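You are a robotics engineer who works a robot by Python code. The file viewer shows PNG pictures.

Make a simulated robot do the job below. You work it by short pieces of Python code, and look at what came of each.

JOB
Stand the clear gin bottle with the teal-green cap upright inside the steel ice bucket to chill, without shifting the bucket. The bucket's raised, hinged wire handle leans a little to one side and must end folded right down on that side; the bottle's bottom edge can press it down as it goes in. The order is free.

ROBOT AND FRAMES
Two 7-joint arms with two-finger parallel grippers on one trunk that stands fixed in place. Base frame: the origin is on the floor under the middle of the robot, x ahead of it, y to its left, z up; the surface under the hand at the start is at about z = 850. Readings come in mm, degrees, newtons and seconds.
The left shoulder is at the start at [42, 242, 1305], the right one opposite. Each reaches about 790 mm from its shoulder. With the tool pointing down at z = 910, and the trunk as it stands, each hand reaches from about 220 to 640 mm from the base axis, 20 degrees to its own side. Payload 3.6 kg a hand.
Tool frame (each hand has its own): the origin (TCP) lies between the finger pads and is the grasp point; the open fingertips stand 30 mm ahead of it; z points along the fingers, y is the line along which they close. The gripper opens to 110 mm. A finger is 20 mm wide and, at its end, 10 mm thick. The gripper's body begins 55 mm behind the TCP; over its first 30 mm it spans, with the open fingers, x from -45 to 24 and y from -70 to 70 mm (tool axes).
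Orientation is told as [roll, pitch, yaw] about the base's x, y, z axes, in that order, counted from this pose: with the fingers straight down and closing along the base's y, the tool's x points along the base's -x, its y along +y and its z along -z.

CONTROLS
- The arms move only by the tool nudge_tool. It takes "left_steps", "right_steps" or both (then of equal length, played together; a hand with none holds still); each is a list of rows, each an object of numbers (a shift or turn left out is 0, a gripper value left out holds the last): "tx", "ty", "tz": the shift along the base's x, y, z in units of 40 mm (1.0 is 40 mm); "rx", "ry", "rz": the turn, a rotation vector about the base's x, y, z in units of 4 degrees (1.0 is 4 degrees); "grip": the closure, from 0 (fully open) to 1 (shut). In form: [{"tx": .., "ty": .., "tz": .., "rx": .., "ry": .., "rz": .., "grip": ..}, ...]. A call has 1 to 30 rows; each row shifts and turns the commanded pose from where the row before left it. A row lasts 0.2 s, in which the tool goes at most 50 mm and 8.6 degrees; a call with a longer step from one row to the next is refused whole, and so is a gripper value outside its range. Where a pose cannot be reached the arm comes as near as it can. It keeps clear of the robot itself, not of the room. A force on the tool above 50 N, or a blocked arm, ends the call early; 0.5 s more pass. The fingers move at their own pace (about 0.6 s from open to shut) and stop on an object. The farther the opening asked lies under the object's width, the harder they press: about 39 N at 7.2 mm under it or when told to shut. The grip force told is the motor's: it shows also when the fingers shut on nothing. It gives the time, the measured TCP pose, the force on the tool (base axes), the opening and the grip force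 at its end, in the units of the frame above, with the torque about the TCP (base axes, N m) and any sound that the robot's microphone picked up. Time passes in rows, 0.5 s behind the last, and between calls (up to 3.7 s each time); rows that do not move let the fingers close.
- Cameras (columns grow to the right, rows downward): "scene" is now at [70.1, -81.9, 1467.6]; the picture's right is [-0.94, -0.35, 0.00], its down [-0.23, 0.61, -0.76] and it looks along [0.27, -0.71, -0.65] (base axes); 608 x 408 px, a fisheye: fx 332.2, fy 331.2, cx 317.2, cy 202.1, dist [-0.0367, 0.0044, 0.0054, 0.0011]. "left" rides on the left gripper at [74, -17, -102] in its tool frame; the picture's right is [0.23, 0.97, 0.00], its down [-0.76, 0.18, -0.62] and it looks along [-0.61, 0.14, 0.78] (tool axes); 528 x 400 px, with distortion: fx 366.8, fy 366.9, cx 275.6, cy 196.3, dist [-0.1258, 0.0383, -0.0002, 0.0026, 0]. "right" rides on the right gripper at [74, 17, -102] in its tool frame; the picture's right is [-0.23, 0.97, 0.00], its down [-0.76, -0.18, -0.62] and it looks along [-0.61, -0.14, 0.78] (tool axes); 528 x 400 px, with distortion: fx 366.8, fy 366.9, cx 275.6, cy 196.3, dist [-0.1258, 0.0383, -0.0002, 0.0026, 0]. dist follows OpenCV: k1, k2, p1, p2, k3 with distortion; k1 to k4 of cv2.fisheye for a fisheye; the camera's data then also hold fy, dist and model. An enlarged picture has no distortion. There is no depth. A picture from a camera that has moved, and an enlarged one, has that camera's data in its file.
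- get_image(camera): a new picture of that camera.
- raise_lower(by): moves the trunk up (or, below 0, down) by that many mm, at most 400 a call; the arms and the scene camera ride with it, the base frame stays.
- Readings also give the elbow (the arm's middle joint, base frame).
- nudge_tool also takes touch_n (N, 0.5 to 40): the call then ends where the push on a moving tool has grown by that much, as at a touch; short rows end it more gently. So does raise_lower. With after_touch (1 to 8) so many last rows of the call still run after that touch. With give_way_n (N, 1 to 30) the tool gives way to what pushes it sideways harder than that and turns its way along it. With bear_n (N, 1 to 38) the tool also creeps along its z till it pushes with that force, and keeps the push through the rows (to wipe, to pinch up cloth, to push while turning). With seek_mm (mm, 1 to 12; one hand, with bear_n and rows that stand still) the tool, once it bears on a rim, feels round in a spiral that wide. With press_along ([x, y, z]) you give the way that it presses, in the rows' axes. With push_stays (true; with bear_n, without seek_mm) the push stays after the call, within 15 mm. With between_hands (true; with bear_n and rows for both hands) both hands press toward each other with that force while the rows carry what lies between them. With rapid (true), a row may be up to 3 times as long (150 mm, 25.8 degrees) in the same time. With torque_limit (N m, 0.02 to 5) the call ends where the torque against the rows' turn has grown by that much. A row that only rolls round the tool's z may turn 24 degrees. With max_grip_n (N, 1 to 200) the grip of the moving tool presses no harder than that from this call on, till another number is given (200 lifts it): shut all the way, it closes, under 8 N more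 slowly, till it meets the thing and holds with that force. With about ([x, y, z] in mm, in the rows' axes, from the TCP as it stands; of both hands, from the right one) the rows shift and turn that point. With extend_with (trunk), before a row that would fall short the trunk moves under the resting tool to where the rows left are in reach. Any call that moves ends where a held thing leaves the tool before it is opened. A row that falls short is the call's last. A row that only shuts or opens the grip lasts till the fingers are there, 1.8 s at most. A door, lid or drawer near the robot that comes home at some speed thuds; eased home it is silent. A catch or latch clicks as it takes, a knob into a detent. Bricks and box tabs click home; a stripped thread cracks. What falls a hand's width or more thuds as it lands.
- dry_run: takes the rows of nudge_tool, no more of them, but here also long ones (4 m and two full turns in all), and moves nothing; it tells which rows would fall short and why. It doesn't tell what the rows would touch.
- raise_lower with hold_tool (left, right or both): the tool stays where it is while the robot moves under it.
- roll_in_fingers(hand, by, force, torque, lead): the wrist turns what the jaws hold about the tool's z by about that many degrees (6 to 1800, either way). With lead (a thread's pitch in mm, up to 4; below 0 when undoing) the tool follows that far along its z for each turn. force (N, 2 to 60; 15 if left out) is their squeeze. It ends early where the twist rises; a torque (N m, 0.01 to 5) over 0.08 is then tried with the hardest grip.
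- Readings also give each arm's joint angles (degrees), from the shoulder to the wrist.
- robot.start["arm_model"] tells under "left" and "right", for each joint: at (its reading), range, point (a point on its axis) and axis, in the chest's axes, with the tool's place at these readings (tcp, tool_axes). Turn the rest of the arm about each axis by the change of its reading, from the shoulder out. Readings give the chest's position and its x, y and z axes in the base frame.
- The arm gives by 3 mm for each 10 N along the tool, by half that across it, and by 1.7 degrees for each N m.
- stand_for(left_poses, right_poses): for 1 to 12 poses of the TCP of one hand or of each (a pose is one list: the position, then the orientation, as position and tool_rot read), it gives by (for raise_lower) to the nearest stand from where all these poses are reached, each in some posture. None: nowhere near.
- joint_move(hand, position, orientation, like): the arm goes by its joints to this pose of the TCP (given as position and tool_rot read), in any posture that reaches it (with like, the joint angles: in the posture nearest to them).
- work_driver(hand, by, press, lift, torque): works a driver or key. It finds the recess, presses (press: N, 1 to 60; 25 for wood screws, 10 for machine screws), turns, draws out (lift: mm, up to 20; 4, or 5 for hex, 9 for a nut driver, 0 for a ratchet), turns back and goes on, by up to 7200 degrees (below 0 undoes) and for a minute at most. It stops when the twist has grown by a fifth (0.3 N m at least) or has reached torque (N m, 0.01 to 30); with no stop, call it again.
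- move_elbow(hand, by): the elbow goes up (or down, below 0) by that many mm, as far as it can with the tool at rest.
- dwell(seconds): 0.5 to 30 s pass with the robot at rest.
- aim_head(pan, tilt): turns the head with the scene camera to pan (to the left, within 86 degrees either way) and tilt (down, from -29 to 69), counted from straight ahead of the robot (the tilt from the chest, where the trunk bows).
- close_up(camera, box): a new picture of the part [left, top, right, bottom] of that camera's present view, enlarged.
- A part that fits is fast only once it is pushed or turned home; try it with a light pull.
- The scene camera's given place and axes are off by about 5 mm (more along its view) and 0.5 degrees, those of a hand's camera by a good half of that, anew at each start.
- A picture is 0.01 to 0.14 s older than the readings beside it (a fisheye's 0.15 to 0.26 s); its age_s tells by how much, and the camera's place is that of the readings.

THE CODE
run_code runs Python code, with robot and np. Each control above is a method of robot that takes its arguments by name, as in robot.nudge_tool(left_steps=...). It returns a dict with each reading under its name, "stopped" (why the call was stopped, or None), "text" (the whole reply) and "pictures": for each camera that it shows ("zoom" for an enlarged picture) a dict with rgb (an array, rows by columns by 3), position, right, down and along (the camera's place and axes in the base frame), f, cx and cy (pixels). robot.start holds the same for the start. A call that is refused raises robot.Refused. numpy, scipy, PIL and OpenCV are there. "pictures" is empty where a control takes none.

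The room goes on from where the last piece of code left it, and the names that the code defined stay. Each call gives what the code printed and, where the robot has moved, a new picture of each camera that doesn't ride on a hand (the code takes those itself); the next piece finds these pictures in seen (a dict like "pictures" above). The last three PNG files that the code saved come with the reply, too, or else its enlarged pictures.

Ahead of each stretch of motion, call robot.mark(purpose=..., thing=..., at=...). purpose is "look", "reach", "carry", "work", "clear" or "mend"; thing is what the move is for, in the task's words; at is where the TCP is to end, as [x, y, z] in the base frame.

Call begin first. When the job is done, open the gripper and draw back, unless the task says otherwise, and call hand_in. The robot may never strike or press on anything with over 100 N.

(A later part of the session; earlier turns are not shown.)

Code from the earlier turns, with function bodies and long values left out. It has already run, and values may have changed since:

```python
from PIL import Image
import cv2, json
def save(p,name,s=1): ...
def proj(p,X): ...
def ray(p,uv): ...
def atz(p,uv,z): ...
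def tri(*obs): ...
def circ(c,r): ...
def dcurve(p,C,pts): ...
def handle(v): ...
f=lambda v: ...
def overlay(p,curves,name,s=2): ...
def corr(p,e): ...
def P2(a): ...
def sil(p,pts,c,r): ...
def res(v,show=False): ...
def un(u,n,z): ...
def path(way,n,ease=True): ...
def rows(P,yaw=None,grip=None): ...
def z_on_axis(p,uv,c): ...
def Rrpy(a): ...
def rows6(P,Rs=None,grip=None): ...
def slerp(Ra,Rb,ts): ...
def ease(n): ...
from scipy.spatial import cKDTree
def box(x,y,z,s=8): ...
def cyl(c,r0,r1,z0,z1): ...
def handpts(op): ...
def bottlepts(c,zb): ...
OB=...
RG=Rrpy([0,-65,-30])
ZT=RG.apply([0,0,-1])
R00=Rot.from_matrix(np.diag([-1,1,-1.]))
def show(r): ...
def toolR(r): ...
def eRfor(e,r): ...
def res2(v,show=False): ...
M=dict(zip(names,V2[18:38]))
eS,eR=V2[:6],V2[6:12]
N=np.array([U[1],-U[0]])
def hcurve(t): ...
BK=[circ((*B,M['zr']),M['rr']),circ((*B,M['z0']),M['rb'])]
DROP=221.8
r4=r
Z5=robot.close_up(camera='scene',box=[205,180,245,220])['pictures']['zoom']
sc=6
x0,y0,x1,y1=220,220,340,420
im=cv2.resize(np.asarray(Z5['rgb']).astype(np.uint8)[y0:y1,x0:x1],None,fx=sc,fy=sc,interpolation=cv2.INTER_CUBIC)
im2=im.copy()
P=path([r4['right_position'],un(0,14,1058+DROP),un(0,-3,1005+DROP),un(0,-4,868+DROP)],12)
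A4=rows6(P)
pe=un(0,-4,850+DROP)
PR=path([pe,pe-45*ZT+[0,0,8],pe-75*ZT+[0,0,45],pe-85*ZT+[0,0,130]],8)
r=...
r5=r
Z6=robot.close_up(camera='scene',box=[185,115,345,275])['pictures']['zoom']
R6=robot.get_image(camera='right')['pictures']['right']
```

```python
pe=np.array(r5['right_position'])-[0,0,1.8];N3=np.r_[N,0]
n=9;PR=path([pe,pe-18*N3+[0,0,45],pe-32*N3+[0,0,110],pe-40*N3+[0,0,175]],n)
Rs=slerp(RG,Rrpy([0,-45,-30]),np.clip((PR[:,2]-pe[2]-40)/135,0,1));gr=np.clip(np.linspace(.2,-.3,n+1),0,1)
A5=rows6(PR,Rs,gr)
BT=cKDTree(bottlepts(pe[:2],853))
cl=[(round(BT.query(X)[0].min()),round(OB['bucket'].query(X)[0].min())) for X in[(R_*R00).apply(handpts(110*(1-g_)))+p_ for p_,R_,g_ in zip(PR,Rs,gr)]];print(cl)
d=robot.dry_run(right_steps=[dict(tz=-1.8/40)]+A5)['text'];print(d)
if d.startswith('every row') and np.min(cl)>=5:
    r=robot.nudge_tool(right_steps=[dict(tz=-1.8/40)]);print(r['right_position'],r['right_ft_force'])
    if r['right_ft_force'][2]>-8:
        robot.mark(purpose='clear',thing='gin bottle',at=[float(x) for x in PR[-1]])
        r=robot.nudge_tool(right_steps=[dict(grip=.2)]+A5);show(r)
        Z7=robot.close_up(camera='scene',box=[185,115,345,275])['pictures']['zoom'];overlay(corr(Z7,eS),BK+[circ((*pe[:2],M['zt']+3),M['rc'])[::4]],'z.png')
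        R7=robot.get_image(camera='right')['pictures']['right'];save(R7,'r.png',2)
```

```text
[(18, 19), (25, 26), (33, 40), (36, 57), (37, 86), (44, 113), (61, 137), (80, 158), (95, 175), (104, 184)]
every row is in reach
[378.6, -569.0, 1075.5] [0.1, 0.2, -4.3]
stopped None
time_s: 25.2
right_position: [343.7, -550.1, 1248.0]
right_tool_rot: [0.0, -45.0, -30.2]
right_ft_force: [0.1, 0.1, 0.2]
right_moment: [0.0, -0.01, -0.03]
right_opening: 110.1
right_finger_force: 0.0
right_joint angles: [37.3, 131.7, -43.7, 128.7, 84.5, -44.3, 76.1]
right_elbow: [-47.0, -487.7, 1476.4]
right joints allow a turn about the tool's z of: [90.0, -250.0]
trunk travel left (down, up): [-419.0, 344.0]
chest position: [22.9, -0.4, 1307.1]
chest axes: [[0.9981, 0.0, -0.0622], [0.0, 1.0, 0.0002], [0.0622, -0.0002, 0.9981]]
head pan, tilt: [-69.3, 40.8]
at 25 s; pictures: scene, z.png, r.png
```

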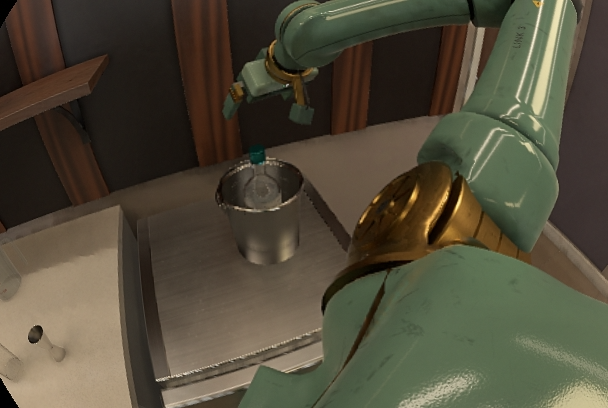

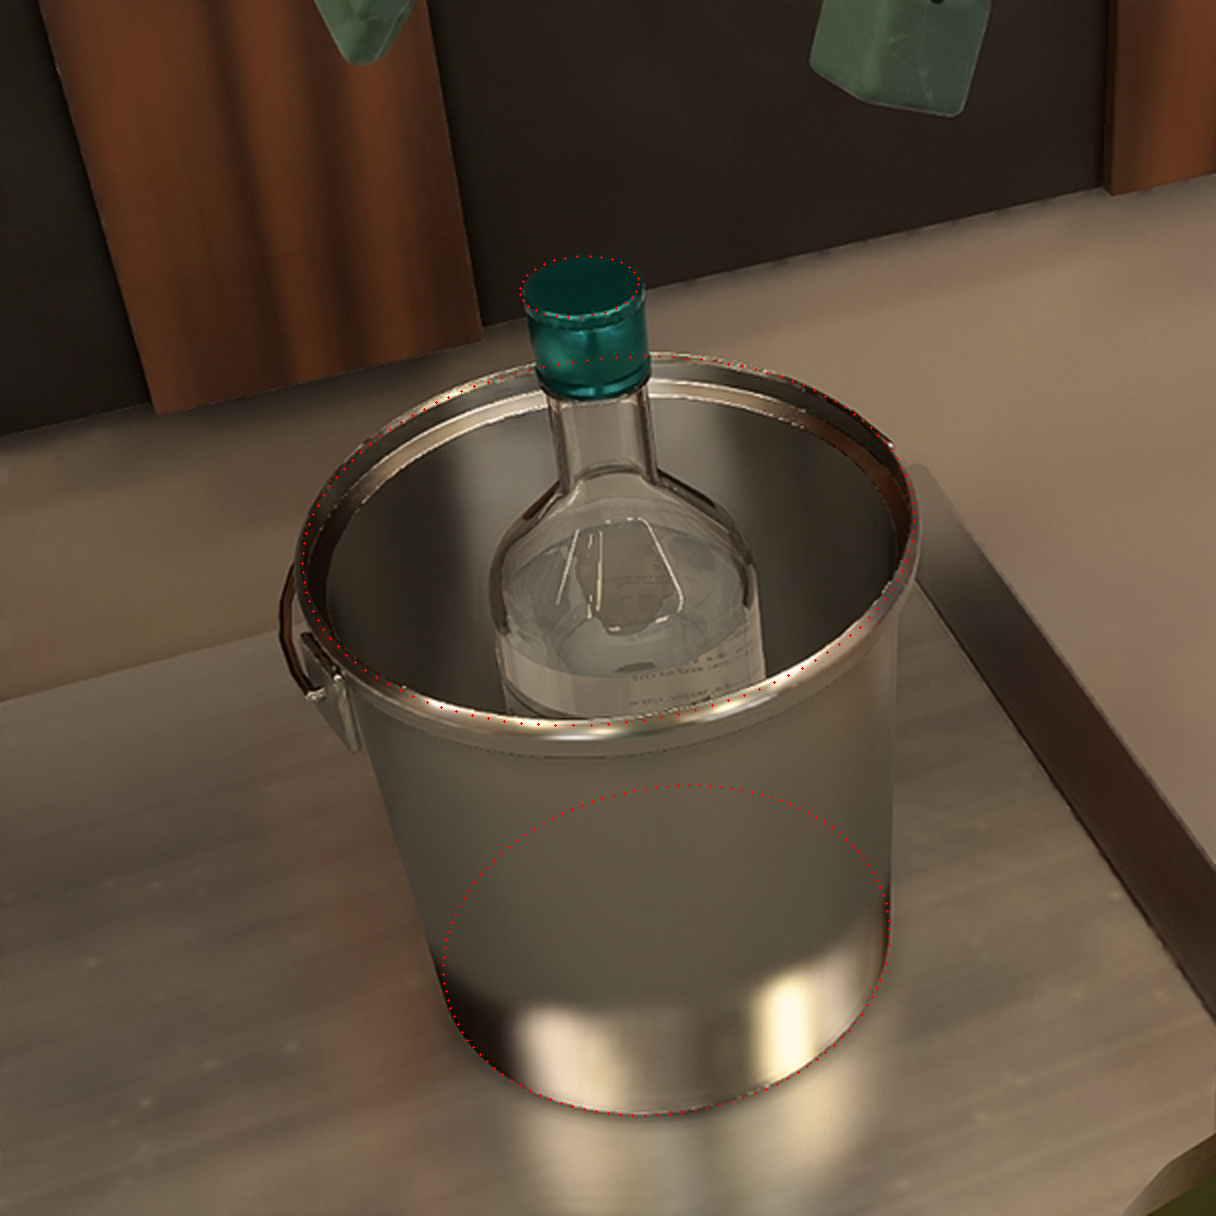

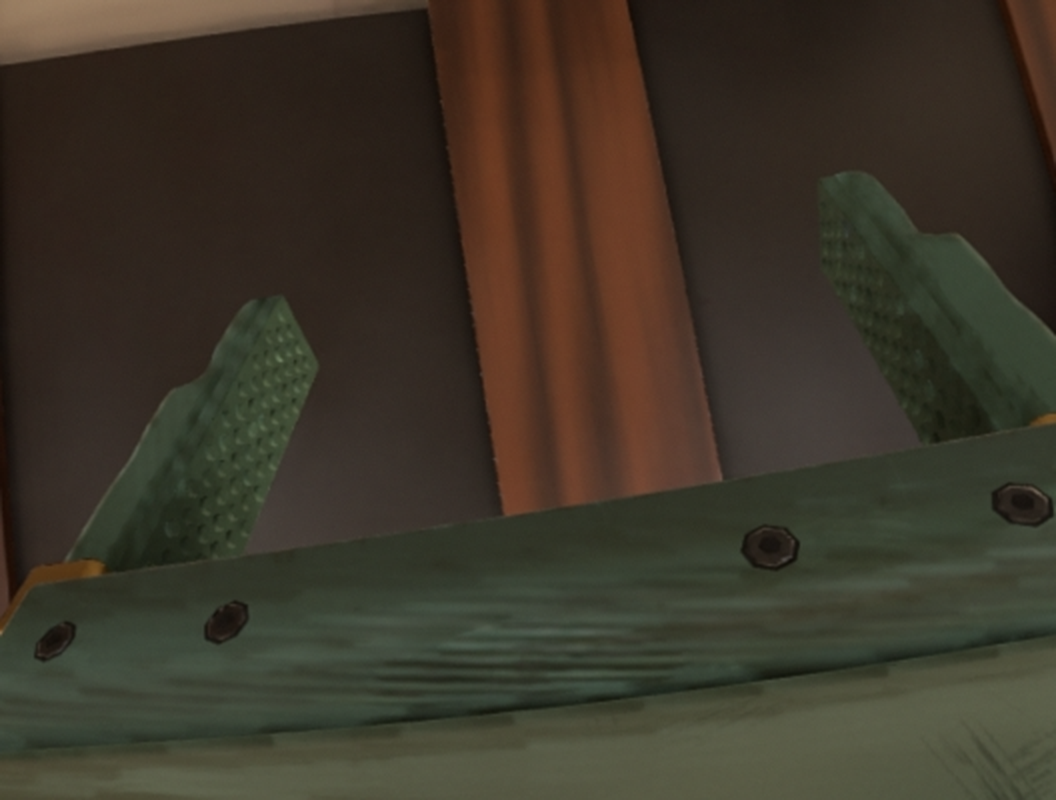

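Request:
hand_in()

```text
Handed in.
```

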